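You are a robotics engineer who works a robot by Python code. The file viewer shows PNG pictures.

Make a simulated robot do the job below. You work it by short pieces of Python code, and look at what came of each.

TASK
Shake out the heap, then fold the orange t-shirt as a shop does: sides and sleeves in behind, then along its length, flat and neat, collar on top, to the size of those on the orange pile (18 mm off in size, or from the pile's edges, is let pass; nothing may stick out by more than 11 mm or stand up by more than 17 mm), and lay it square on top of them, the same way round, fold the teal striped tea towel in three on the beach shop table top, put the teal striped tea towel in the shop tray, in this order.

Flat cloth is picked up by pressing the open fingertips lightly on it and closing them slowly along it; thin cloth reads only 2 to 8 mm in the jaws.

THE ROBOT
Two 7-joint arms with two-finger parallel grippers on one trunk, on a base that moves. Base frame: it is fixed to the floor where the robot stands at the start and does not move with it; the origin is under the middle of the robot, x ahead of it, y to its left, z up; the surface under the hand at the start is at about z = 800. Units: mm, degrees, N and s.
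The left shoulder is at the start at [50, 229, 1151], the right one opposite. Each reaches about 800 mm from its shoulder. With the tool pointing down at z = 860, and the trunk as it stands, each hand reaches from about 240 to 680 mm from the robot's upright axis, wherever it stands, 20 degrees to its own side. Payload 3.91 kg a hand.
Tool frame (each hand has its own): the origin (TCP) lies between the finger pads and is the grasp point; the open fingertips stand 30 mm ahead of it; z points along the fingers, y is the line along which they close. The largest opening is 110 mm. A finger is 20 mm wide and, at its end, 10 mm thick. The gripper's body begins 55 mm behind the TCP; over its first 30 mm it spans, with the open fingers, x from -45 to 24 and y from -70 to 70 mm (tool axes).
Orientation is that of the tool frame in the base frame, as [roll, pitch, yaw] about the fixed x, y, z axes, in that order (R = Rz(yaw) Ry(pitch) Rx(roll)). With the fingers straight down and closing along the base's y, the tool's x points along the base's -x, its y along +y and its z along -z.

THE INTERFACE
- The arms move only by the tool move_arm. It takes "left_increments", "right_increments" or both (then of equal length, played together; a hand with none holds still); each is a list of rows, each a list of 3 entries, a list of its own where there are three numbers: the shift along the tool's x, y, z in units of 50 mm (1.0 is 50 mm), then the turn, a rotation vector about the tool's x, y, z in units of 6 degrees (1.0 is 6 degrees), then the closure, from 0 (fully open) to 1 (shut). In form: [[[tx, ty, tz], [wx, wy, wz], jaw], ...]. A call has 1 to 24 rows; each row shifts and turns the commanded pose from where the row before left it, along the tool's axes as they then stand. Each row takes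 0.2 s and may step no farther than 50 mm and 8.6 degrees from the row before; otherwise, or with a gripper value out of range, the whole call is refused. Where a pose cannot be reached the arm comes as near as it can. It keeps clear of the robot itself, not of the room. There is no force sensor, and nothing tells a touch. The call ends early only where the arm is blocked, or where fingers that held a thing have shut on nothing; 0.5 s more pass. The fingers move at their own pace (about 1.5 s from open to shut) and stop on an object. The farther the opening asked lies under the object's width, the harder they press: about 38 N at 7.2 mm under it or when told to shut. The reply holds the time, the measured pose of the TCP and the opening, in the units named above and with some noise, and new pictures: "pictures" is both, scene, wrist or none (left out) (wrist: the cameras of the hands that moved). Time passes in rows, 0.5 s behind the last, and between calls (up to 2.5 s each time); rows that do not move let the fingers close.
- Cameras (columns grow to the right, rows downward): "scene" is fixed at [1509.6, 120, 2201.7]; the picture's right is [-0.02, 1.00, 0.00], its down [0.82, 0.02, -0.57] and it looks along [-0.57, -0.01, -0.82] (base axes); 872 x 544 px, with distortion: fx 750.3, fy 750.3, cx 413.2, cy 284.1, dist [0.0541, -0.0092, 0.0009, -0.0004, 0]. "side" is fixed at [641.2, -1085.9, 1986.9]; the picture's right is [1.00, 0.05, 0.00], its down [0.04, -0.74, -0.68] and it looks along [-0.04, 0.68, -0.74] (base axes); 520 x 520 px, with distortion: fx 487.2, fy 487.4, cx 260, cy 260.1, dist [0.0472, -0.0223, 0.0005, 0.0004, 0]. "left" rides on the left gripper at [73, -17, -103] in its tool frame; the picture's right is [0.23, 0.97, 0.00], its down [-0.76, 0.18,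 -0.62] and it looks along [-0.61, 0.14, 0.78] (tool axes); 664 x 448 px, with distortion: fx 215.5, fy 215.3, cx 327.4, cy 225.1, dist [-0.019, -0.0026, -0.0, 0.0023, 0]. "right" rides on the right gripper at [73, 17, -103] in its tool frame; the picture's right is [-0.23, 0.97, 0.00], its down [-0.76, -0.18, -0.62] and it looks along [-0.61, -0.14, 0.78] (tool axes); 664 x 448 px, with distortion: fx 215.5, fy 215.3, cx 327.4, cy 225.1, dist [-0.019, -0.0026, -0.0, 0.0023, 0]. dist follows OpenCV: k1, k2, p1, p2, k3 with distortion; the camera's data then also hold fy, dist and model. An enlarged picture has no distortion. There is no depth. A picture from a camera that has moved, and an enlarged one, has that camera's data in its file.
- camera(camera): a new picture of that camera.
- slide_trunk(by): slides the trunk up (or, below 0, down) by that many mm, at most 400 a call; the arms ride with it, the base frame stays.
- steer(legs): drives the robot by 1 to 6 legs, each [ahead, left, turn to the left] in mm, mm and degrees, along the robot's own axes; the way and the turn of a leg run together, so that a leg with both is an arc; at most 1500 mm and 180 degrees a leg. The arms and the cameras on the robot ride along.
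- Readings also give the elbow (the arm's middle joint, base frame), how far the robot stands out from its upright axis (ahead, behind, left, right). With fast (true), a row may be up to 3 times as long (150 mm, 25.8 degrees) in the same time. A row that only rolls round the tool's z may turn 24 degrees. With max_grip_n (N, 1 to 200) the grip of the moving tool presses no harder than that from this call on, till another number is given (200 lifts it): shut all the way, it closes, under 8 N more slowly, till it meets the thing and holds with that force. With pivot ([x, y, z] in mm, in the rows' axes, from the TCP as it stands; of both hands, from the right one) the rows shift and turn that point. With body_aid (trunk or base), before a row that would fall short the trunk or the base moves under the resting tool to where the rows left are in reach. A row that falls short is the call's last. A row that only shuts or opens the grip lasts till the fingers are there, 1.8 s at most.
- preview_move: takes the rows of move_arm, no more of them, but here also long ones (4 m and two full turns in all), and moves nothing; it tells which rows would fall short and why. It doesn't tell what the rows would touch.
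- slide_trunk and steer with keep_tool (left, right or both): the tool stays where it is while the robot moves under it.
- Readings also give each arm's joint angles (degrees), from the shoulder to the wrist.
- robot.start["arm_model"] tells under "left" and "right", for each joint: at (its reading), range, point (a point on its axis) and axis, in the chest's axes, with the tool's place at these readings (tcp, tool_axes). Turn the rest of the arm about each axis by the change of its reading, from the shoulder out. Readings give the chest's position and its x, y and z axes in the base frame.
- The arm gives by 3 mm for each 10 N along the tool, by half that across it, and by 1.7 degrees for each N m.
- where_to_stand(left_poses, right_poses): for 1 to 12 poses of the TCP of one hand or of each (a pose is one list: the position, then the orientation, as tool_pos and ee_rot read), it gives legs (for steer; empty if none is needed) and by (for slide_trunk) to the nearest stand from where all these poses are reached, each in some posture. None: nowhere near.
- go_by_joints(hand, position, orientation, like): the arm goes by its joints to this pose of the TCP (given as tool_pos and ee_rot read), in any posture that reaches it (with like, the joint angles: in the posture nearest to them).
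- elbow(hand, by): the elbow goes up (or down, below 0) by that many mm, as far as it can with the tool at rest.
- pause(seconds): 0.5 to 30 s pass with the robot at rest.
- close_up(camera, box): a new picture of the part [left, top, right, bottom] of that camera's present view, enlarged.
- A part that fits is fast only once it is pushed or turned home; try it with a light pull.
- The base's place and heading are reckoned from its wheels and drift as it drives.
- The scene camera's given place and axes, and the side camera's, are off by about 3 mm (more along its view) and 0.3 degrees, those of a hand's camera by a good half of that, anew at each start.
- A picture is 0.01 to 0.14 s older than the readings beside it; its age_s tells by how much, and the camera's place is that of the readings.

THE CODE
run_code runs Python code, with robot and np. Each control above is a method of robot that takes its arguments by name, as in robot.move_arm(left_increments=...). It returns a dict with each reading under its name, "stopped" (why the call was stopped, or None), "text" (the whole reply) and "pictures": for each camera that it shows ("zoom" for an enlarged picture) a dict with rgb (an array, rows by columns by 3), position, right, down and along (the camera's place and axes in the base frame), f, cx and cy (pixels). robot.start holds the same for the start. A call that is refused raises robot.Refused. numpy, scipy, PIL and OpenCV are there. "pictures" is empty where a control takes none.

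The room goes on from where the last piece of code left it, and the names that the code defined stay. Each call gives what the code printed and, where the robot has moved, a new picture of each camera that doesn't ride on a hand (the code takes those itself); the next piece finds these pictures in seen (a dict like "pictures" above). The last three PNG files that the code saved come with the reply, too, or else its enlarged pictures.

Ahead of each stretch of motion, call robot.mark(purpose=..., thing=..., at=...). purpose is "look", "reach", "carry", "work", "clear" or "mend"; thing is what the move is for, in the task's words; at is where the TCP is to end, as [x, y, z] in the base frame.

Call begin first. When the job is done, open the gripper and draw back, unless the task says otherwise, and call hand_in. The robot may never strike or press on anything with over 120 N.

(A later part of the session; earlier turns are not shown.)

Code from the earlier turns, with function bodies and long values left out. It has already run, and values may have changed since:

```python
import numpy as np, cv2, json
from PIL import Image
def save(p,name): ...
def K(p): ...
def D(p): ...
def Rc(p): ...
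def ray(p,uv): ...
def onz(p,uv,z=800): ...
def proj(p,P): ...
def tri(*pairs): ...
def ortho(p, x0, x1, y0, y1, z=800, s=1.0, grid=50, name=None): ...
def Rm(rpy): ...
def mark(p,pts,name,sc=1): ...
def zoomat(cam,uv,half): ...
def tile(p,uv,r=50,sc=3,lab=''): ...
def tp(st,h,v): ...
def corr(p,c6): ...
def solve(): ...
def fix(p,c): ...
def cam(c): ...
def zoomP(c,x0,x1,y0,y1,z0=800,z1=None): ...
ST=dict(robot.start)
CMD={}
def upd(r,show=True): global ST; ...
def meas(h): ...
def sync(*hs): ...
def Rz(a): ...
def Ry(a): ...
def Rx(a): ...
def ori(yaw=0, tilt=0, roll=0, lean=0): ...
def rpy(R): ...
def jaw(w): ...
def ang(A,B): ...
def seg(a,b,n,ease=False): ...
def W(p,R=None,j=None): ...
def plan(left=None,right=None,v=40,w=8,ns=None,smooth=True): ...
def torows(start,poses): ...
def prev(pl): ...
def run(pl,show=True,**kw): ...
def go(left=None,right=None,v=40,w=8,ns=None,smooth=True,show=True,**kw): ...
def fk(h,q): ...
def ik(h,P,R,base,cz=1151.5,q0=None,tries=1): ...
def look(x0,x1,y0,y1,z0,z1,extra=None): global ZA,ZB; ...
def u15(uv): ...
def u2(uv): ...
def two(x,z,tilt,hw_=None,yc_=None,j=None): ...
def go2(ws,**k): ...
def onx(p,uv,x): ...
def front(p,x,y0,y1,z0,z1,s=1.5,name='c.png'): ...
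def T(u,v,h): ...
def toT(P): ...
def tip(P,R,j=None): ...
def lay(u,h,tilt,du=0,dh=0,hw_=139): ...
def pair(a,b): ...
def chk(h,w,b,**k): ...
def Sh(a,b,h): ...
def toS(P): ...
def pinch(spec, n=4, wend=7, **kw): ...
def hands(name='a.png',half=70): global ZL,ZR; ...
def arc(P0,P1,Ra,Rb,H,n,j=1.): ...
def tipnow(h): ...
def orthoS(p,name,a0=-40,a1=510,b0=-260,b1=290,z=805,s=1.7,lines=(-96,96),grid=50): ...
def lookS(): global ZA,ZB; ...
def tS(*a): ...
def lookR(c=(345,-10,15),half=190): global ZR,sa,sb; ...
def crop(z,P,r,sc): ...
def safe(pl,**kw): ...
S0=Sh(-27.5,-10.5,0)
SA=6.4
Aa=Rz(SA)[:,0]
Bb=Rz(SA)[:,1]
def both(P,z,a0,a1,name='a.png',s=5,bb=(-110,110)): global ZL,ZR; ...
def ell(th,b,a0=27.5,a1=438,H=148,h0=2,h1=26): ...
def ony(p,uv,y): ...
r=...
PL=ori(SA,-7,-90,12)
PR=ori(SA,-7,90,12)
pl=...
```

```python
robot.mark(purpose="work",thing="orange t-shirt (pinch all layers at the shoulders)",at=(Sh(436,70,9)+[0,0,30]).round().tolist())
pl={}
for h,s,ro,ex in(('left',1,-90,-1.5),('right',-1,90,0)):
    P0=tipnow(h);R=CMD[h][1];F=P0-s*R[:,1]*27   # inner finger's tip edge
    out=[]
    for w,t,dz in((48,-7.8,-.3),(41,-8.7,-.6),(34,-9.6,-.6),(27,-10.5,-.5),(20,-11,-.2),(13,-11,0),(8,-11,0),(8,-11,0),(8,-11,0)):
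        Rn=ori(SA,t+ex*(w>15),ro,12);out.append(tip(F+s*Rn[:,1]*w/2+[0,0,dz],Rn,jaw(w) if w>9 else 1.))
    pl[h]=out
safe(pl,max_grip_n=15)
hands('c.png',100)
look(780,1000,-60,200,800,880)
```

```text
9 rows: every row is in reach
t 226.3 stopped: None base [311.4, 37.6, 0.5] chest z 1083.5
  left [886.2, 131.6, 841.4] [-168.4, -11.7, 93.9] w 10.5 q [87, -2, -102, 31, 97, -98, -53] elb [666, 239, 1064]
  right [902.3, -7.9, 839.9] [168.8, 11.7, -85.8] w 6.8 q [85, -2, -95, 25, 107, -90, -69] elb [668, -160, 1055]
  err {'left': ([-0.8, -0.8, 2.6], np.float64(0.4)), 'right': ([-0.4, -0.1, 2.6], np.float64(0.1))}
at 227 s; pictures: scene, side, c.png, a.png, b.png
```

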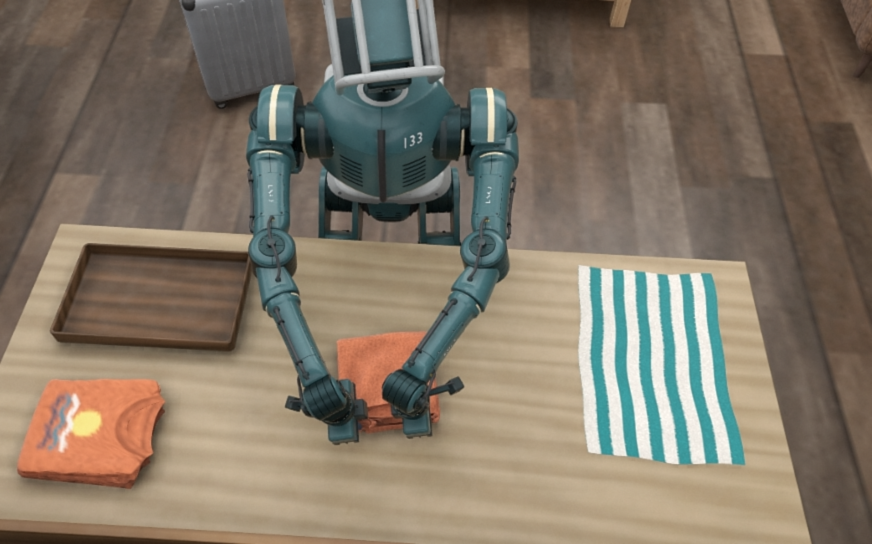

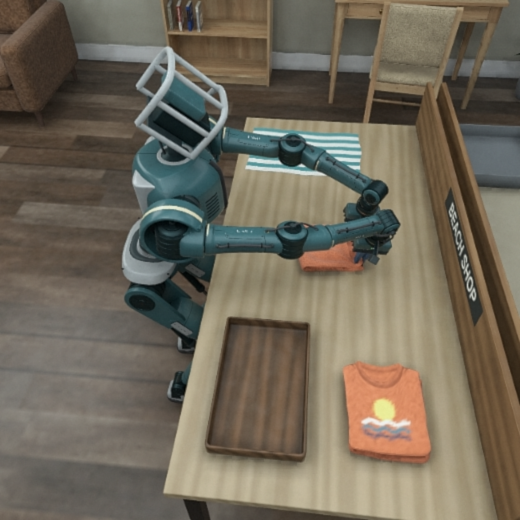

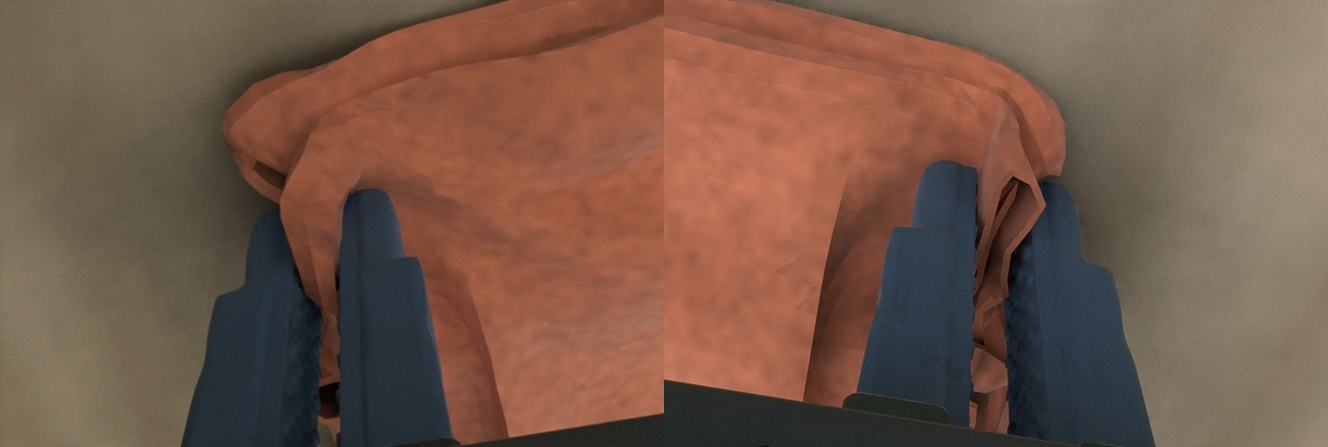

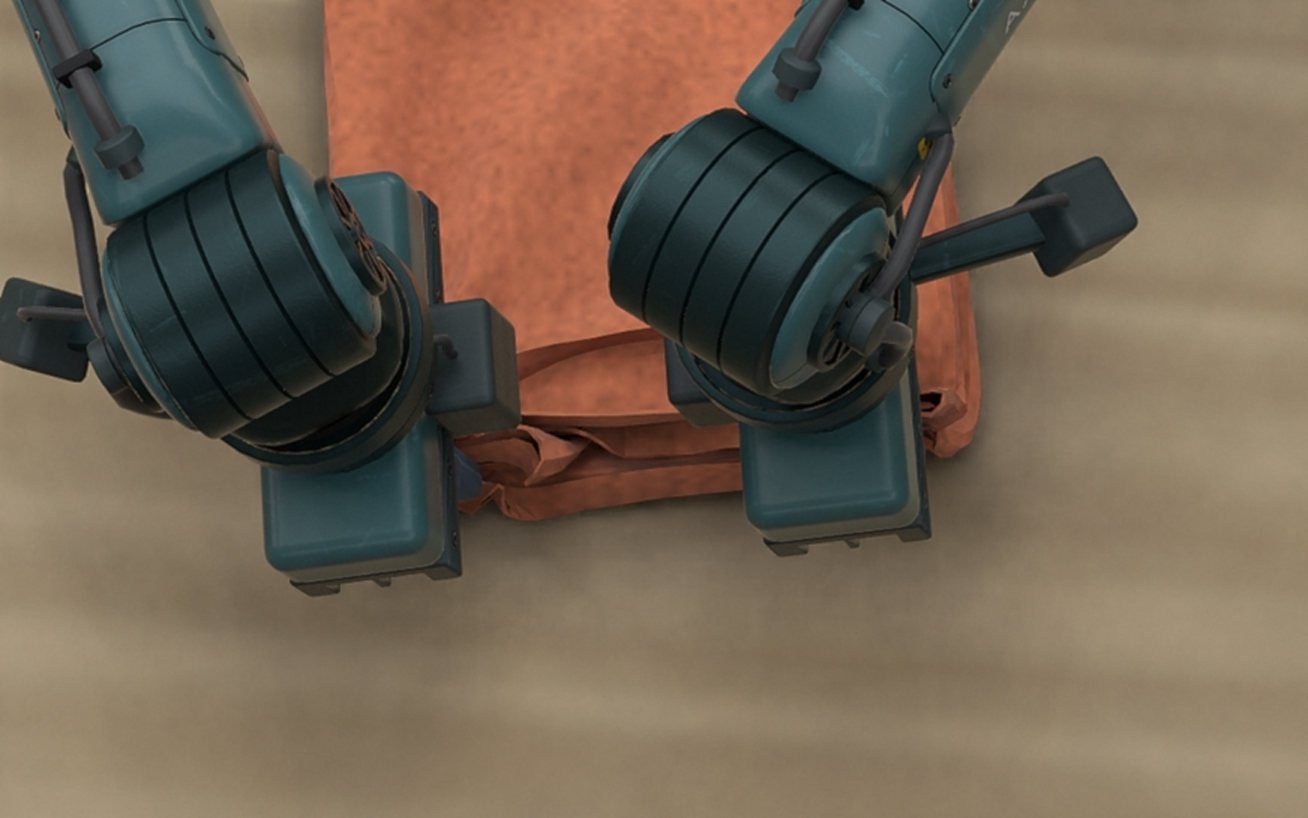

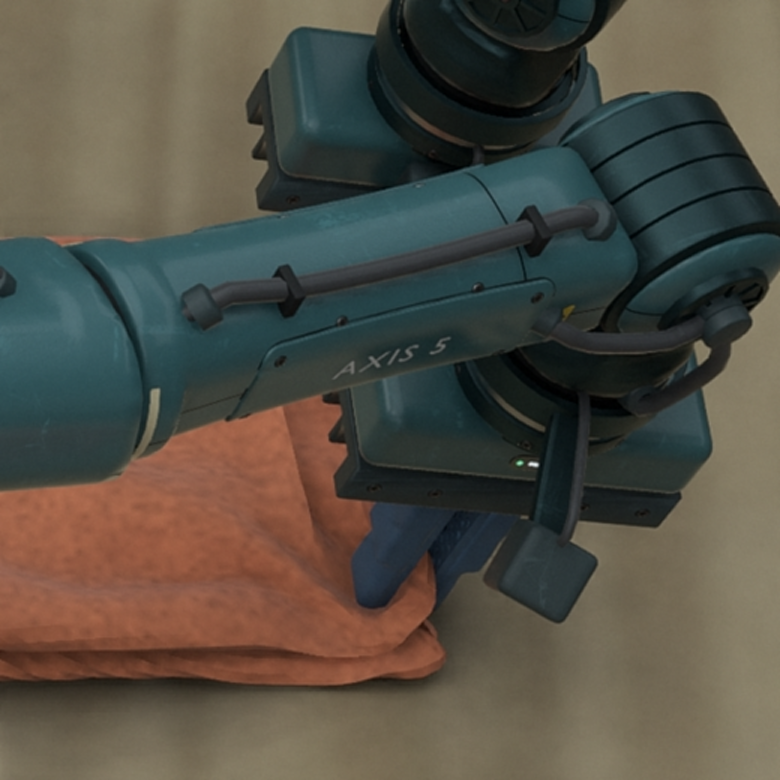

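```python
ims=[]
for h in('right','left'):
    p=cam(h);z=zoomat(h,proj(p,tp(ST,h,(0,0,22)))[0],56);ims.append(cv2.resize(z['rgb'],None,fx=1.4,fy=1.4,interpolation=cv2.INTER_CUBIC))
Image.fromarray(np.vstack(ims)).save('a.png')
Image.fromarray(np.vstack([cv2.resize(cam(h)['rgb'],None,fx=1.4,fy=1.4,interpolation=cv2.INTER_CUBIC) for h in('right','left')])).save('b.png')
z=zoomP('scene',870,930,-50,180,800,850);Image.fromarray(cv2.resize(z['rgb'],None,fx=1.5,fy=1.5,interpolation=cv2.INTER_CUBIC)).save('c.png')
r=robot.camera(camera='left');print(r.get('left_width'),r.get('right_width'))
```

```text
None None
at 227 s; pictures: a.png, b.png, c.png
```

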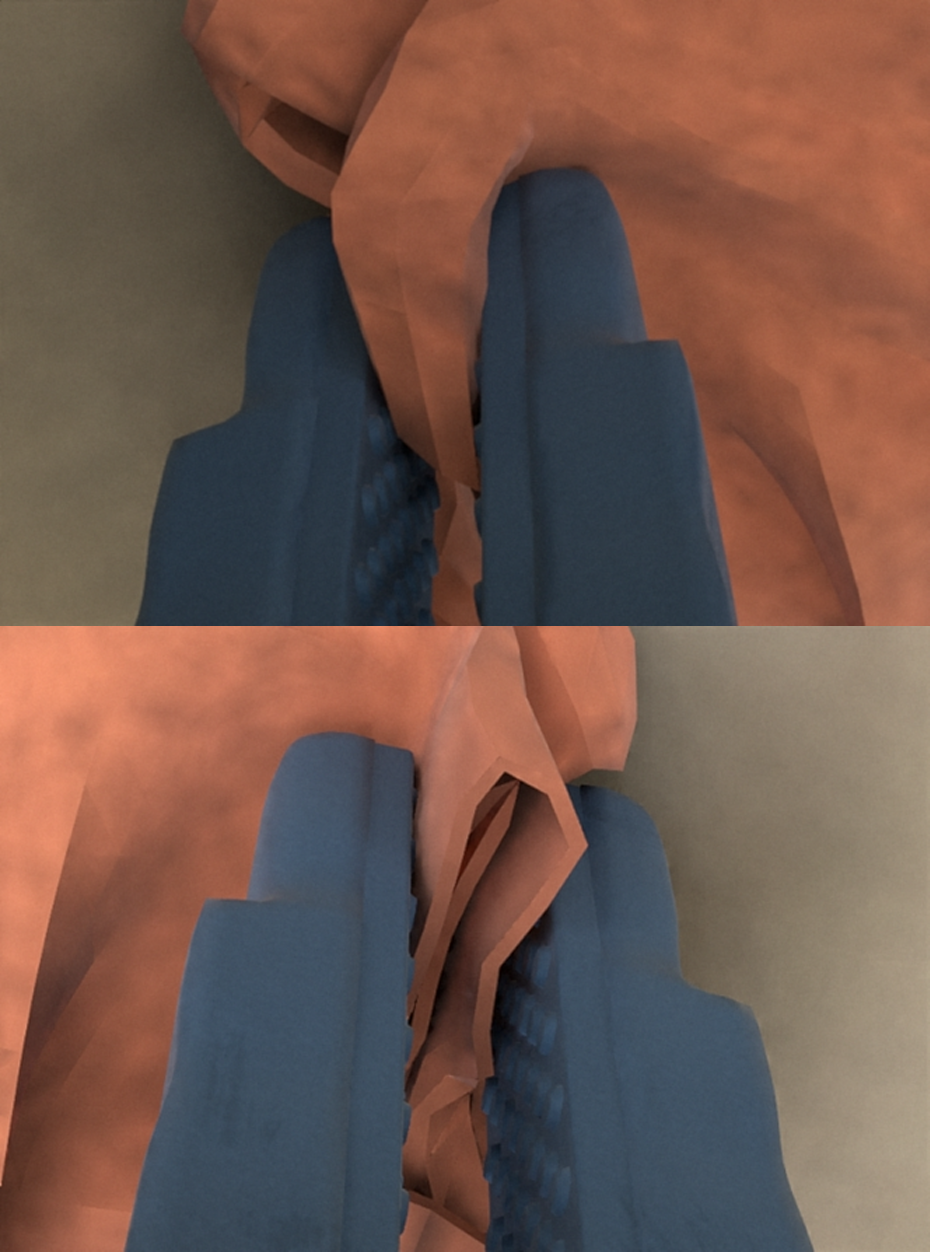

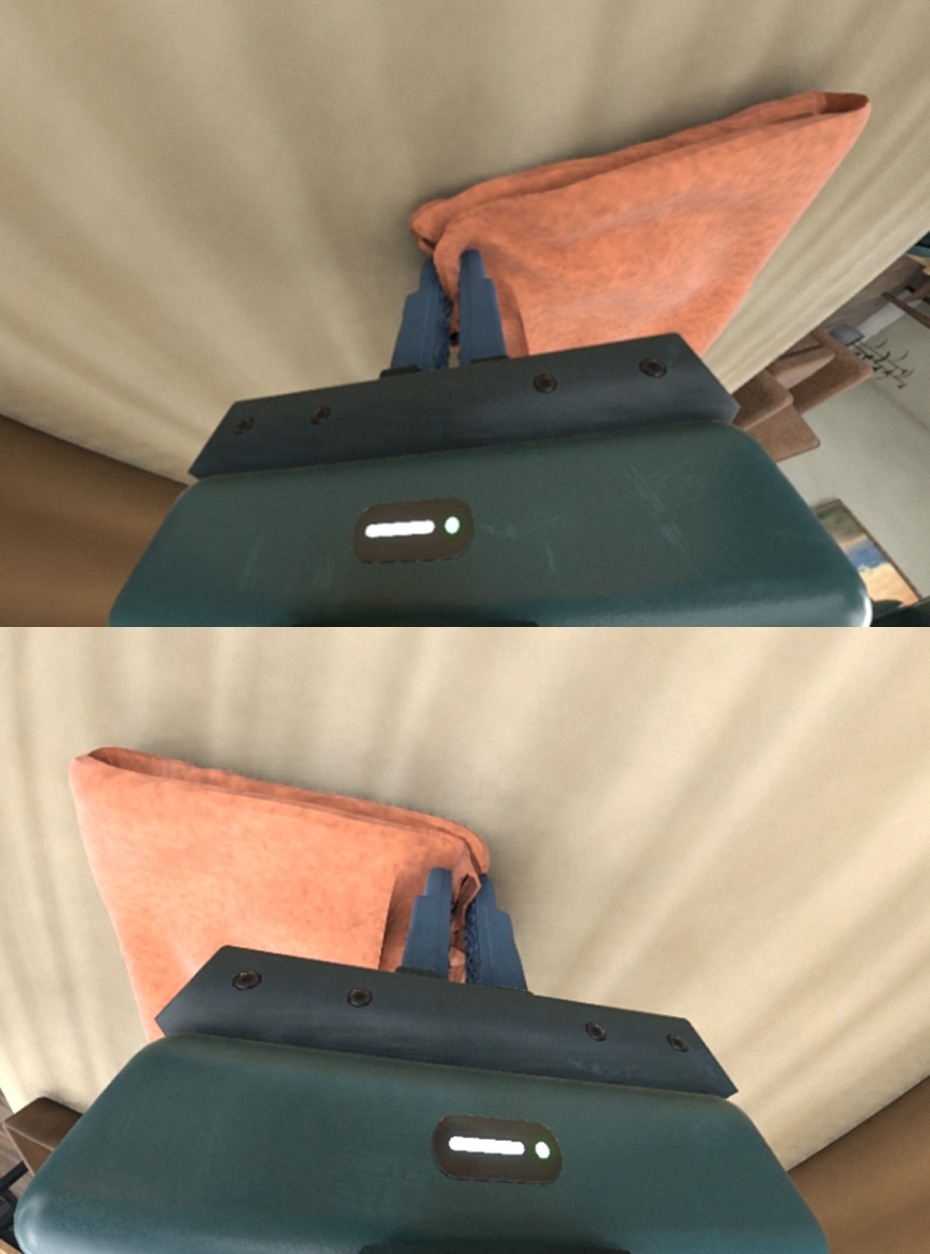

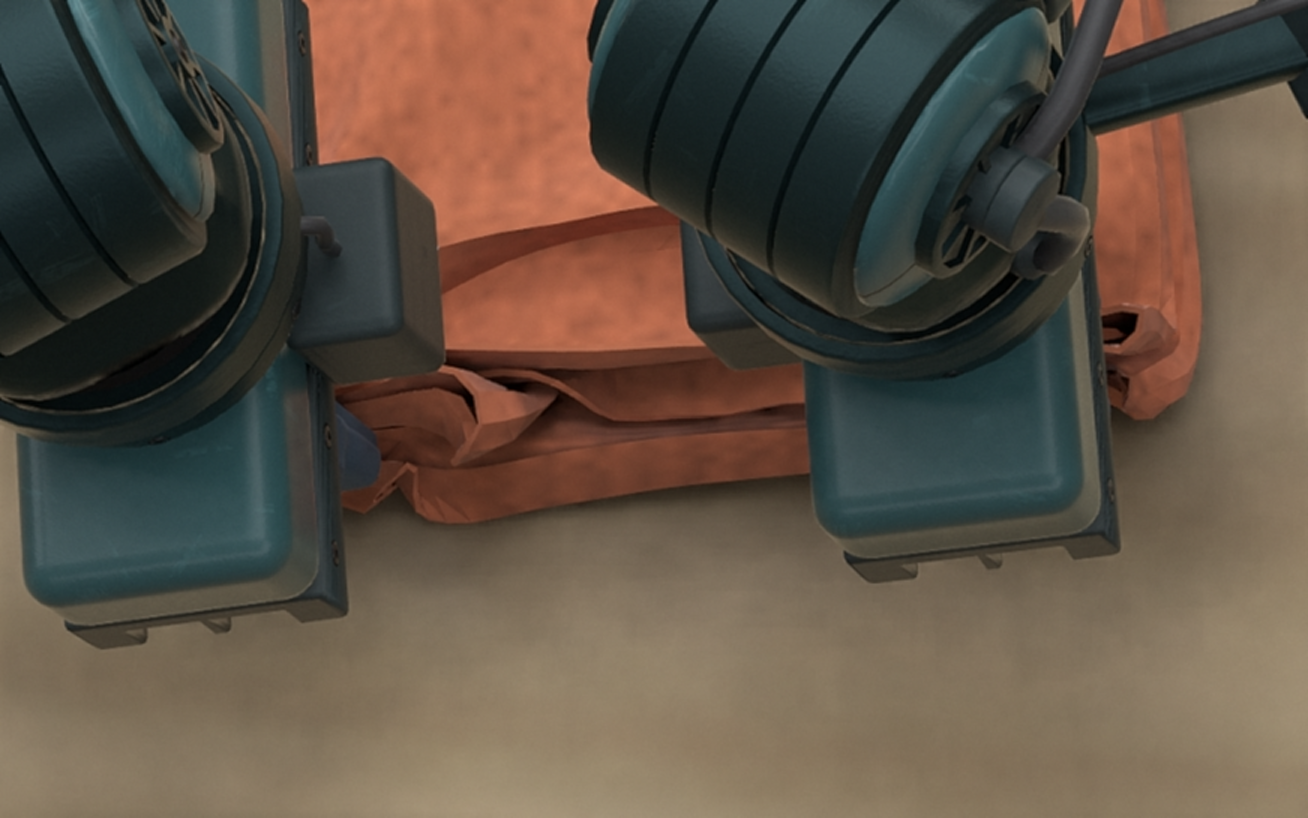

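```python
robot.mark(purpose="carry",thing="orange t-shirt (to the orange pile)",at=[917,-430,885])
A0={h:toS(tipnow(h)) for h in('left','right')};print(A0)
pl={}
for h,ro in(('left',-90),('right',90)):
    a,b,_=A0[h];pl[h]=[tip(Sh(a+da,b,hh),ori(SA,t,ro,12),1.) for da,hh,t in((0,16,-11),(-2,27,-10),(-5,40,-8),(-8,52,-6))]
safe(pl)
hands('c.png',100)
look(760,980,-60,200,800,900)
```

```text
{'left': array([436.1,  73. ,  10. ]), 'right': array([436.1, -68. ,   8.5])}
4 rows: every row is in reach
t 228.2 stopped: None base [311.4, 37.6, 0.5] chest z 1084.2
  left [876.5, 130.6, 881.3] [-173.9, -11.8, 95.0] w 6.5 q [94, 6, -103, 50, 97, -96, -42] elb [667, 281, 1099]
  right [892.4, -9.9, 881.3] [173.9, 12.1, -84.7] w 6.1 q [90, 9, -93, 47, 105, -86, -58] elb [669, -219, 1080]
  err {'left': ([0.0, -0.6, 0.1], np.float64(0.2)), 'right': ([0.2, -1.0, 0.1], np.float64(0.2))}
at 229 s; pictures: scene, side, c.png, a.png, b.png
```

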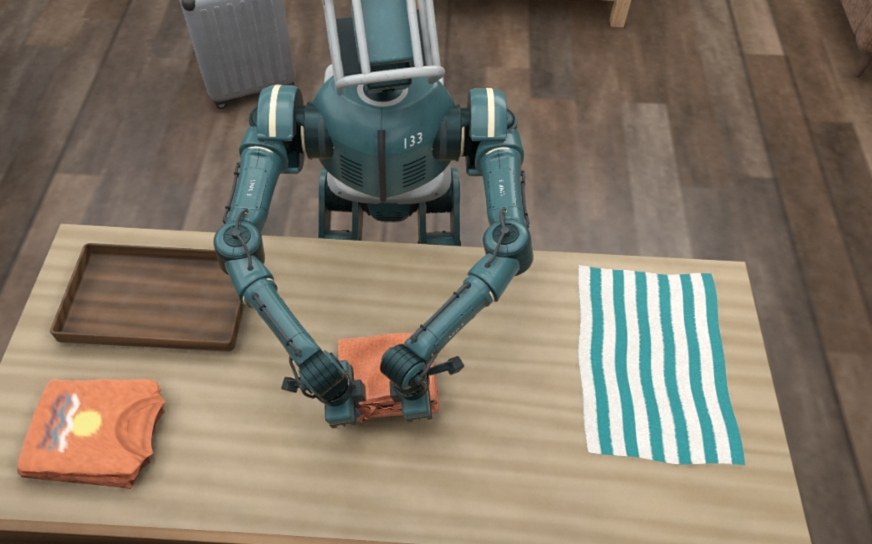

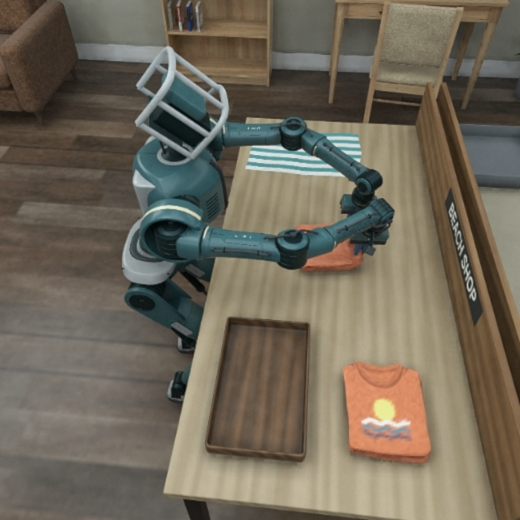

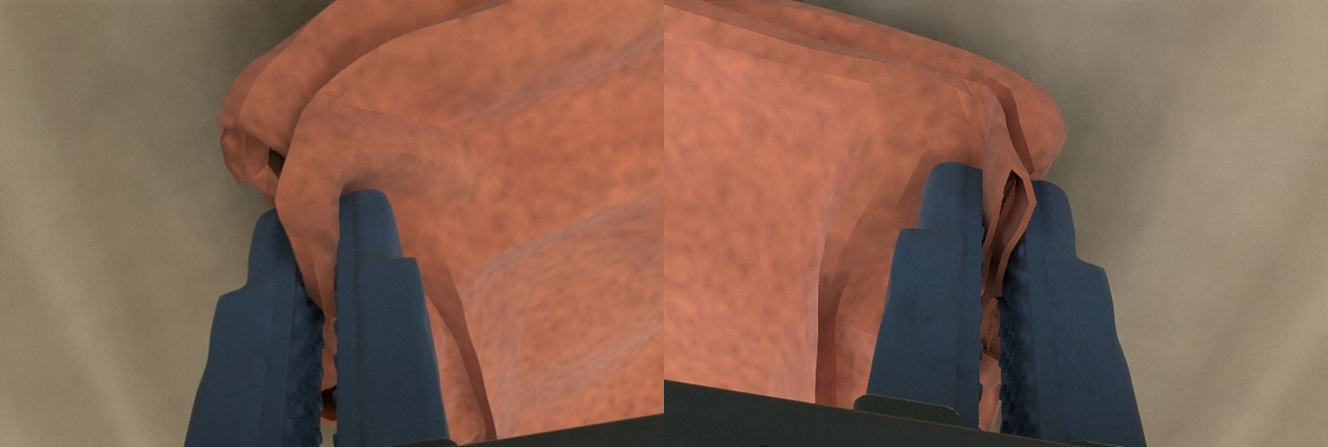

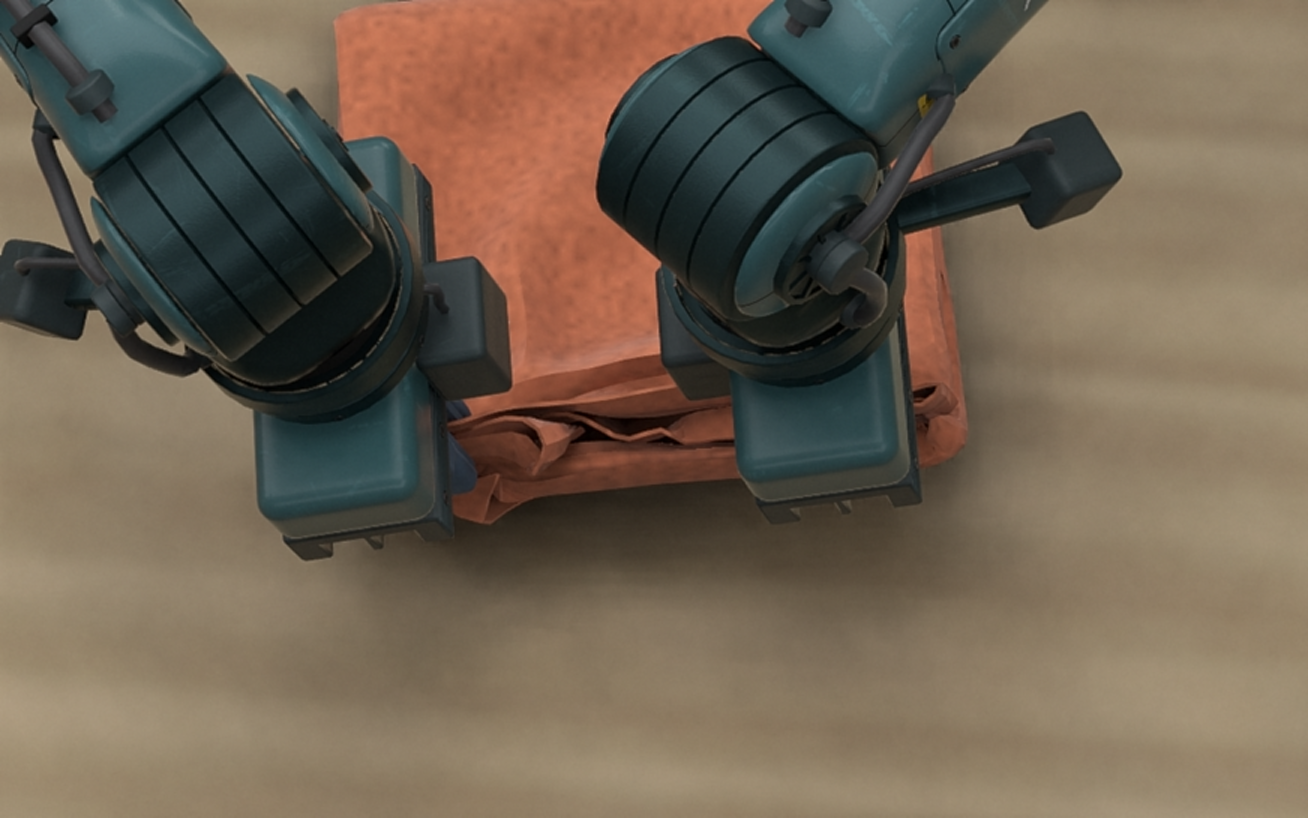

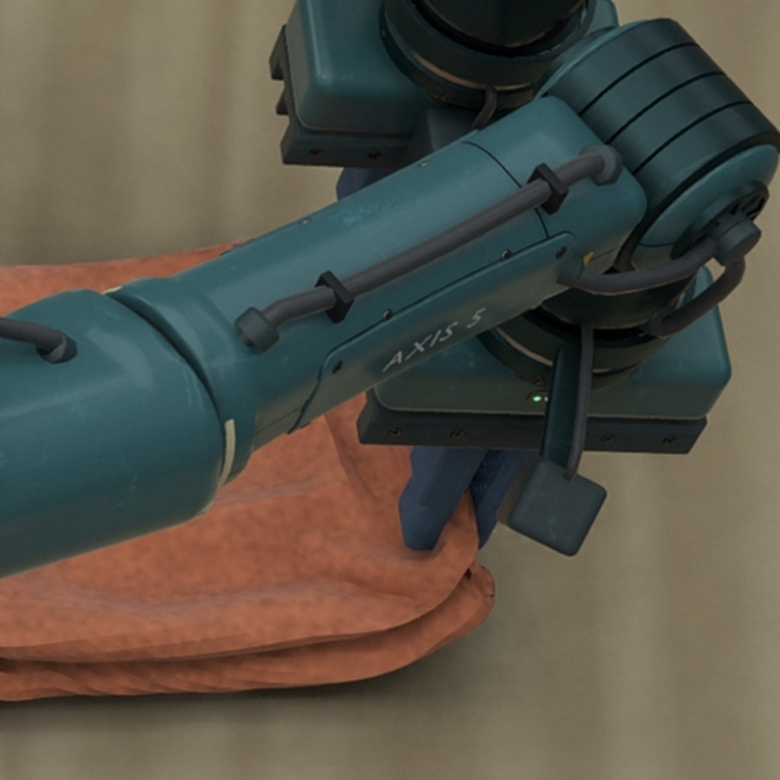

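```python
pl={}
for h,ro in(('left',-90),('right',90)):
    a,b,_=A0[h];pl[h]=[tip(Sh(aa,b,hh),ori(SA,t,ro,12),1.) for aa,hh,t in((423,72,-6),(413,96,-5),(399,122,-4),(382,147,-3),(362,170,-2),(341,191,-1),(322,211,0),(309,231,0),(303,249,0),(302,262,0))]
safe(pl)
look(660,860,-80,200,800,1100)
hands('c.png',100)
```

```text
10 rows: every row is in reach
t 231.8 stopped: None base [311.4, 37.6, 0.5] chest z 1083.2
  left [748.4, 116.2, 1090.9] [-179.9, -12.0, 96.4] w 6.5 q [125, 17, -102, 84, 119, -104, -20] elb [607, 339, 1253]
  right [763.2, -23.7, 1091.2] [179.9, 12.0, -83.6] w 6.1 q [111, 27, -83, 87, 115, -96, -31] elb [627, -312, 1186]
  err {'left': ([0.3, -0.6, -0.4], np.float64(0.1)), 'right': ([-0.6, -0.4, -0.1], np.float64(0.1))}
at 233 s; pictures: scene, side, a.png, b.png, c.png
```

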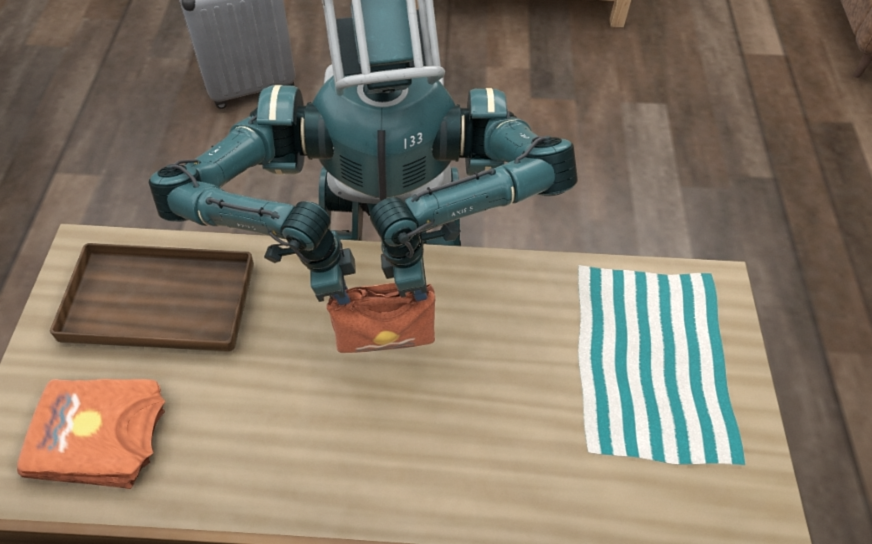

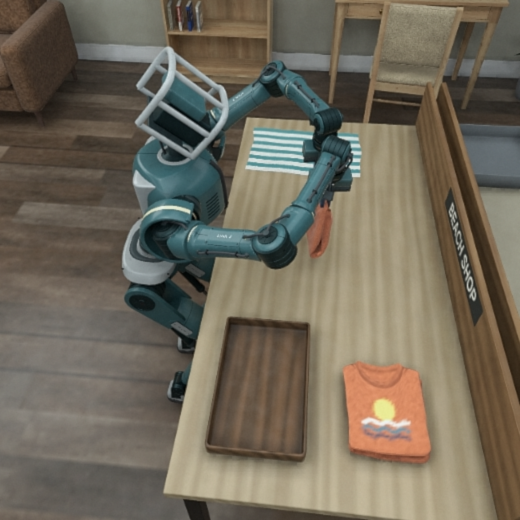

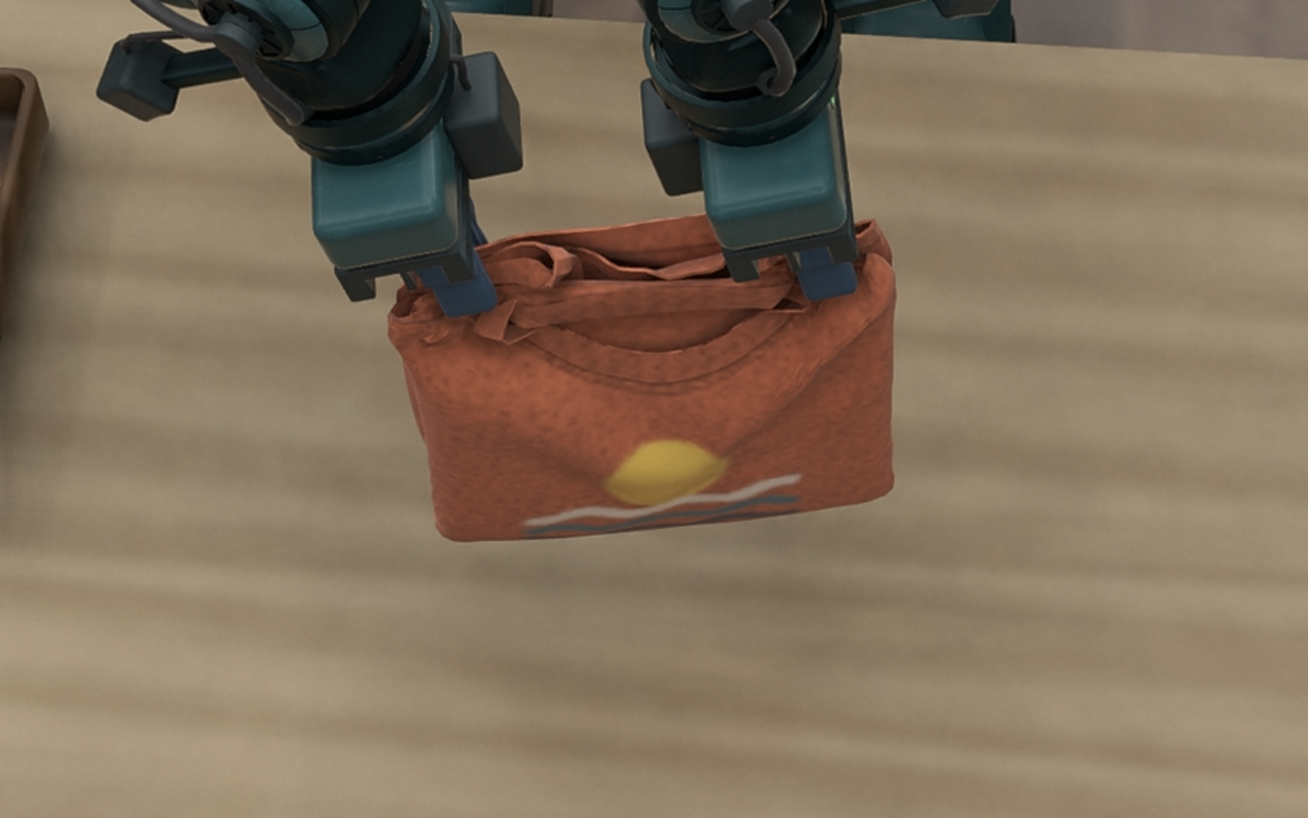

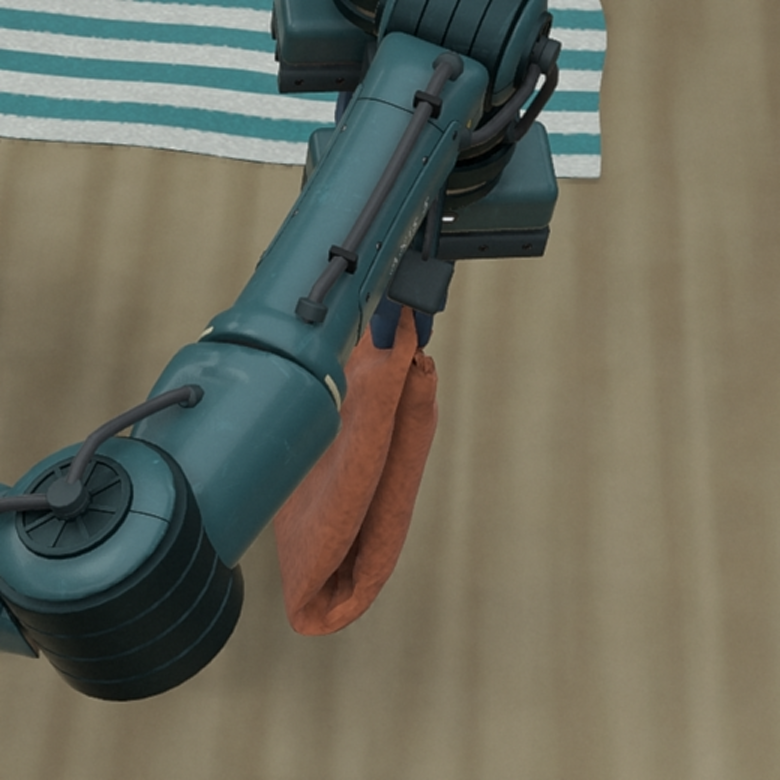

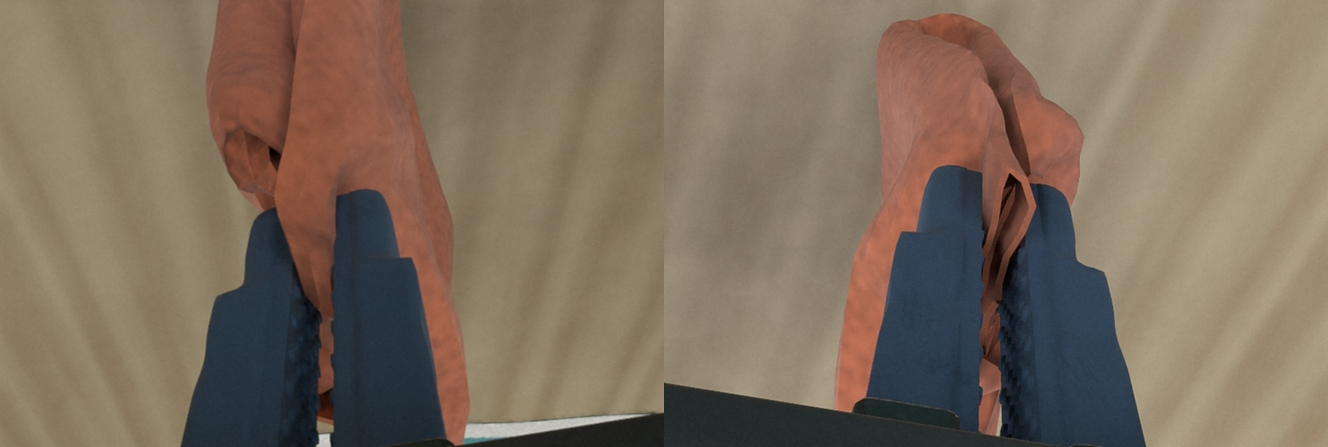

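```python
Z1=zoomP('scene',740,775,-60,160,1020,1100);Z2=zoomP('side',720,800,-60,150,830,1110)
Image.fromarray(cv2.resize(Z1['rgb'],None,fx=1.5,fy=1.5,interpolation=cv2.INTER_CUBIC)).save('a.png')
Image.fromarray(cv2.resize(Z2['rgb'],None,fx=2,fy=2,interpolation=cv2.INTER_CUBIC)).save('b.png')
def ona(p,uv,a):
    d=ray(p,uv)[0];o=np.array(p['position'],float);t=(a-(o-S0)@Aa)/(d@Aa);return toS(o+d*t)
def onb(p,uv,b):
    d=ray(p,uv)[0];o=np.array(p['position'],float);t=(b-(o-S0)@Bb)/(d@Bb);return toS(o+d*t)
print('side: fold bottom',onb(ZB,u15((318,635)),-93),'front max',onb(ZB,u15((400,560)),-93),'shoulder corner',onb(ZB,u15((425,362)),-93),'tip',onb(ZB,u15((382,348)),-78))
for n,uv in(('sun top',(668,440)),('sun bottom',(660,503)),('front neck low',(655,352)),('band low',(655,383)),('back neck',(660,281)),('fingertip R',(470,313)),('fingertip L',(830,297)),('R corner',(392,330)),('L corner',(890,262))):
    print(n,[ona(ZA,u15(uv),a)[1:] for a in(305,315,325)])
for n,uv in(('sun top',(653,372)),('sun bottom',(512,378)),('front neck low',(795,400)),('band low',(738,400)),('back neck',(925,440)),('fold',(290,375)),('tip',(995,260)),('tip',(931,533))):
    print('pile',n,uv)
Z3=zoomP('scene',780,1060,-670,-340,800,850)
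for n,uv in(('sun top',(657,372)),('sun bottom',(512,378)),('white wave',(490,360)),('front neck low',(795,400)),('band low',(738,400)),('back neck',(928,420)),('fold',(290,375)),('tip',(995,260)),('tip',(931,533))):
    print('pile',n,onz(Z3,u15(uv),835).round(0))
Image.fromarray(np.vstack([cv2.resize(cam(h)['rgb'],None,fx=1.4,fy=1.4,interpolation=cv2.INTER_CUBIC) for h in('right','left')])).save('c.png')
```

```text
side: fold bottom [272.9 -93.   68.7] front max [312.6 -93.  125. ] shoulder corner [311.4 -93.  265.5] tip [292.4 -78.  262.4]
sun top [array([  5.7, 138.2]), array([  5.4, 154.9]), array([  5.2, 171.7])]
sun bottom [array([ 0.9, 86.2]), array([  0.7, 103.6]), array([  0.5, 121. ])]
front neck low [array([  2.3, 207.5]), array([  2. , 223.3]), array([  1.8, 239.1])]
band low [array([  1.6, 184. ]), array([  1.4, 200.1]), array([  1.1, 216.2])]
back neck [array([  5.7, 258.8]), array([  5.4, 274. ]), array([  5.1, 289.1])]
fingertip R [array([-69.2, 246.1]), array([-68.5, 261.4]), array([-67.8, 276.7])]
fingertip L [array([ 72.5, 238.4]), array([ 71.4, 253.8]), array([ 70.2, 269.2])]
R corner [array([-100.4,  238.1]), array([-99.3, 253.5]), array([-98.2, 268.9])]
L corner [array([ 95.8, 260.3]), array([ 94.3, 275.4]), array([ 92.9, 290.5])]
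pile sun top (653, 372)
pile sun bottom (512, 378)
pile front neck low (795, 400)
pile band low (738, 400)
pile back neck (925, 440)
pile fold (290, 375)
pile tip (995, 260)
pile tip (931, 533)
pile sun top [ 915. -493.  835.]
pile sun bottom [ 918. -544.  835.]
pile white wave [ 911. -554.  835.]
pile front neck low [ 924. -440.  835.]
pile band low [ 925. -461.  835.]
pile back neck [ 931. -391.  835.]
pile fold [ 919. -625.  835.]
pile tip [ 868. -380.  835.]
pile tip [ 973. -380.  835.]
at 233 s; pictures: a.png, b.png, c.png
```

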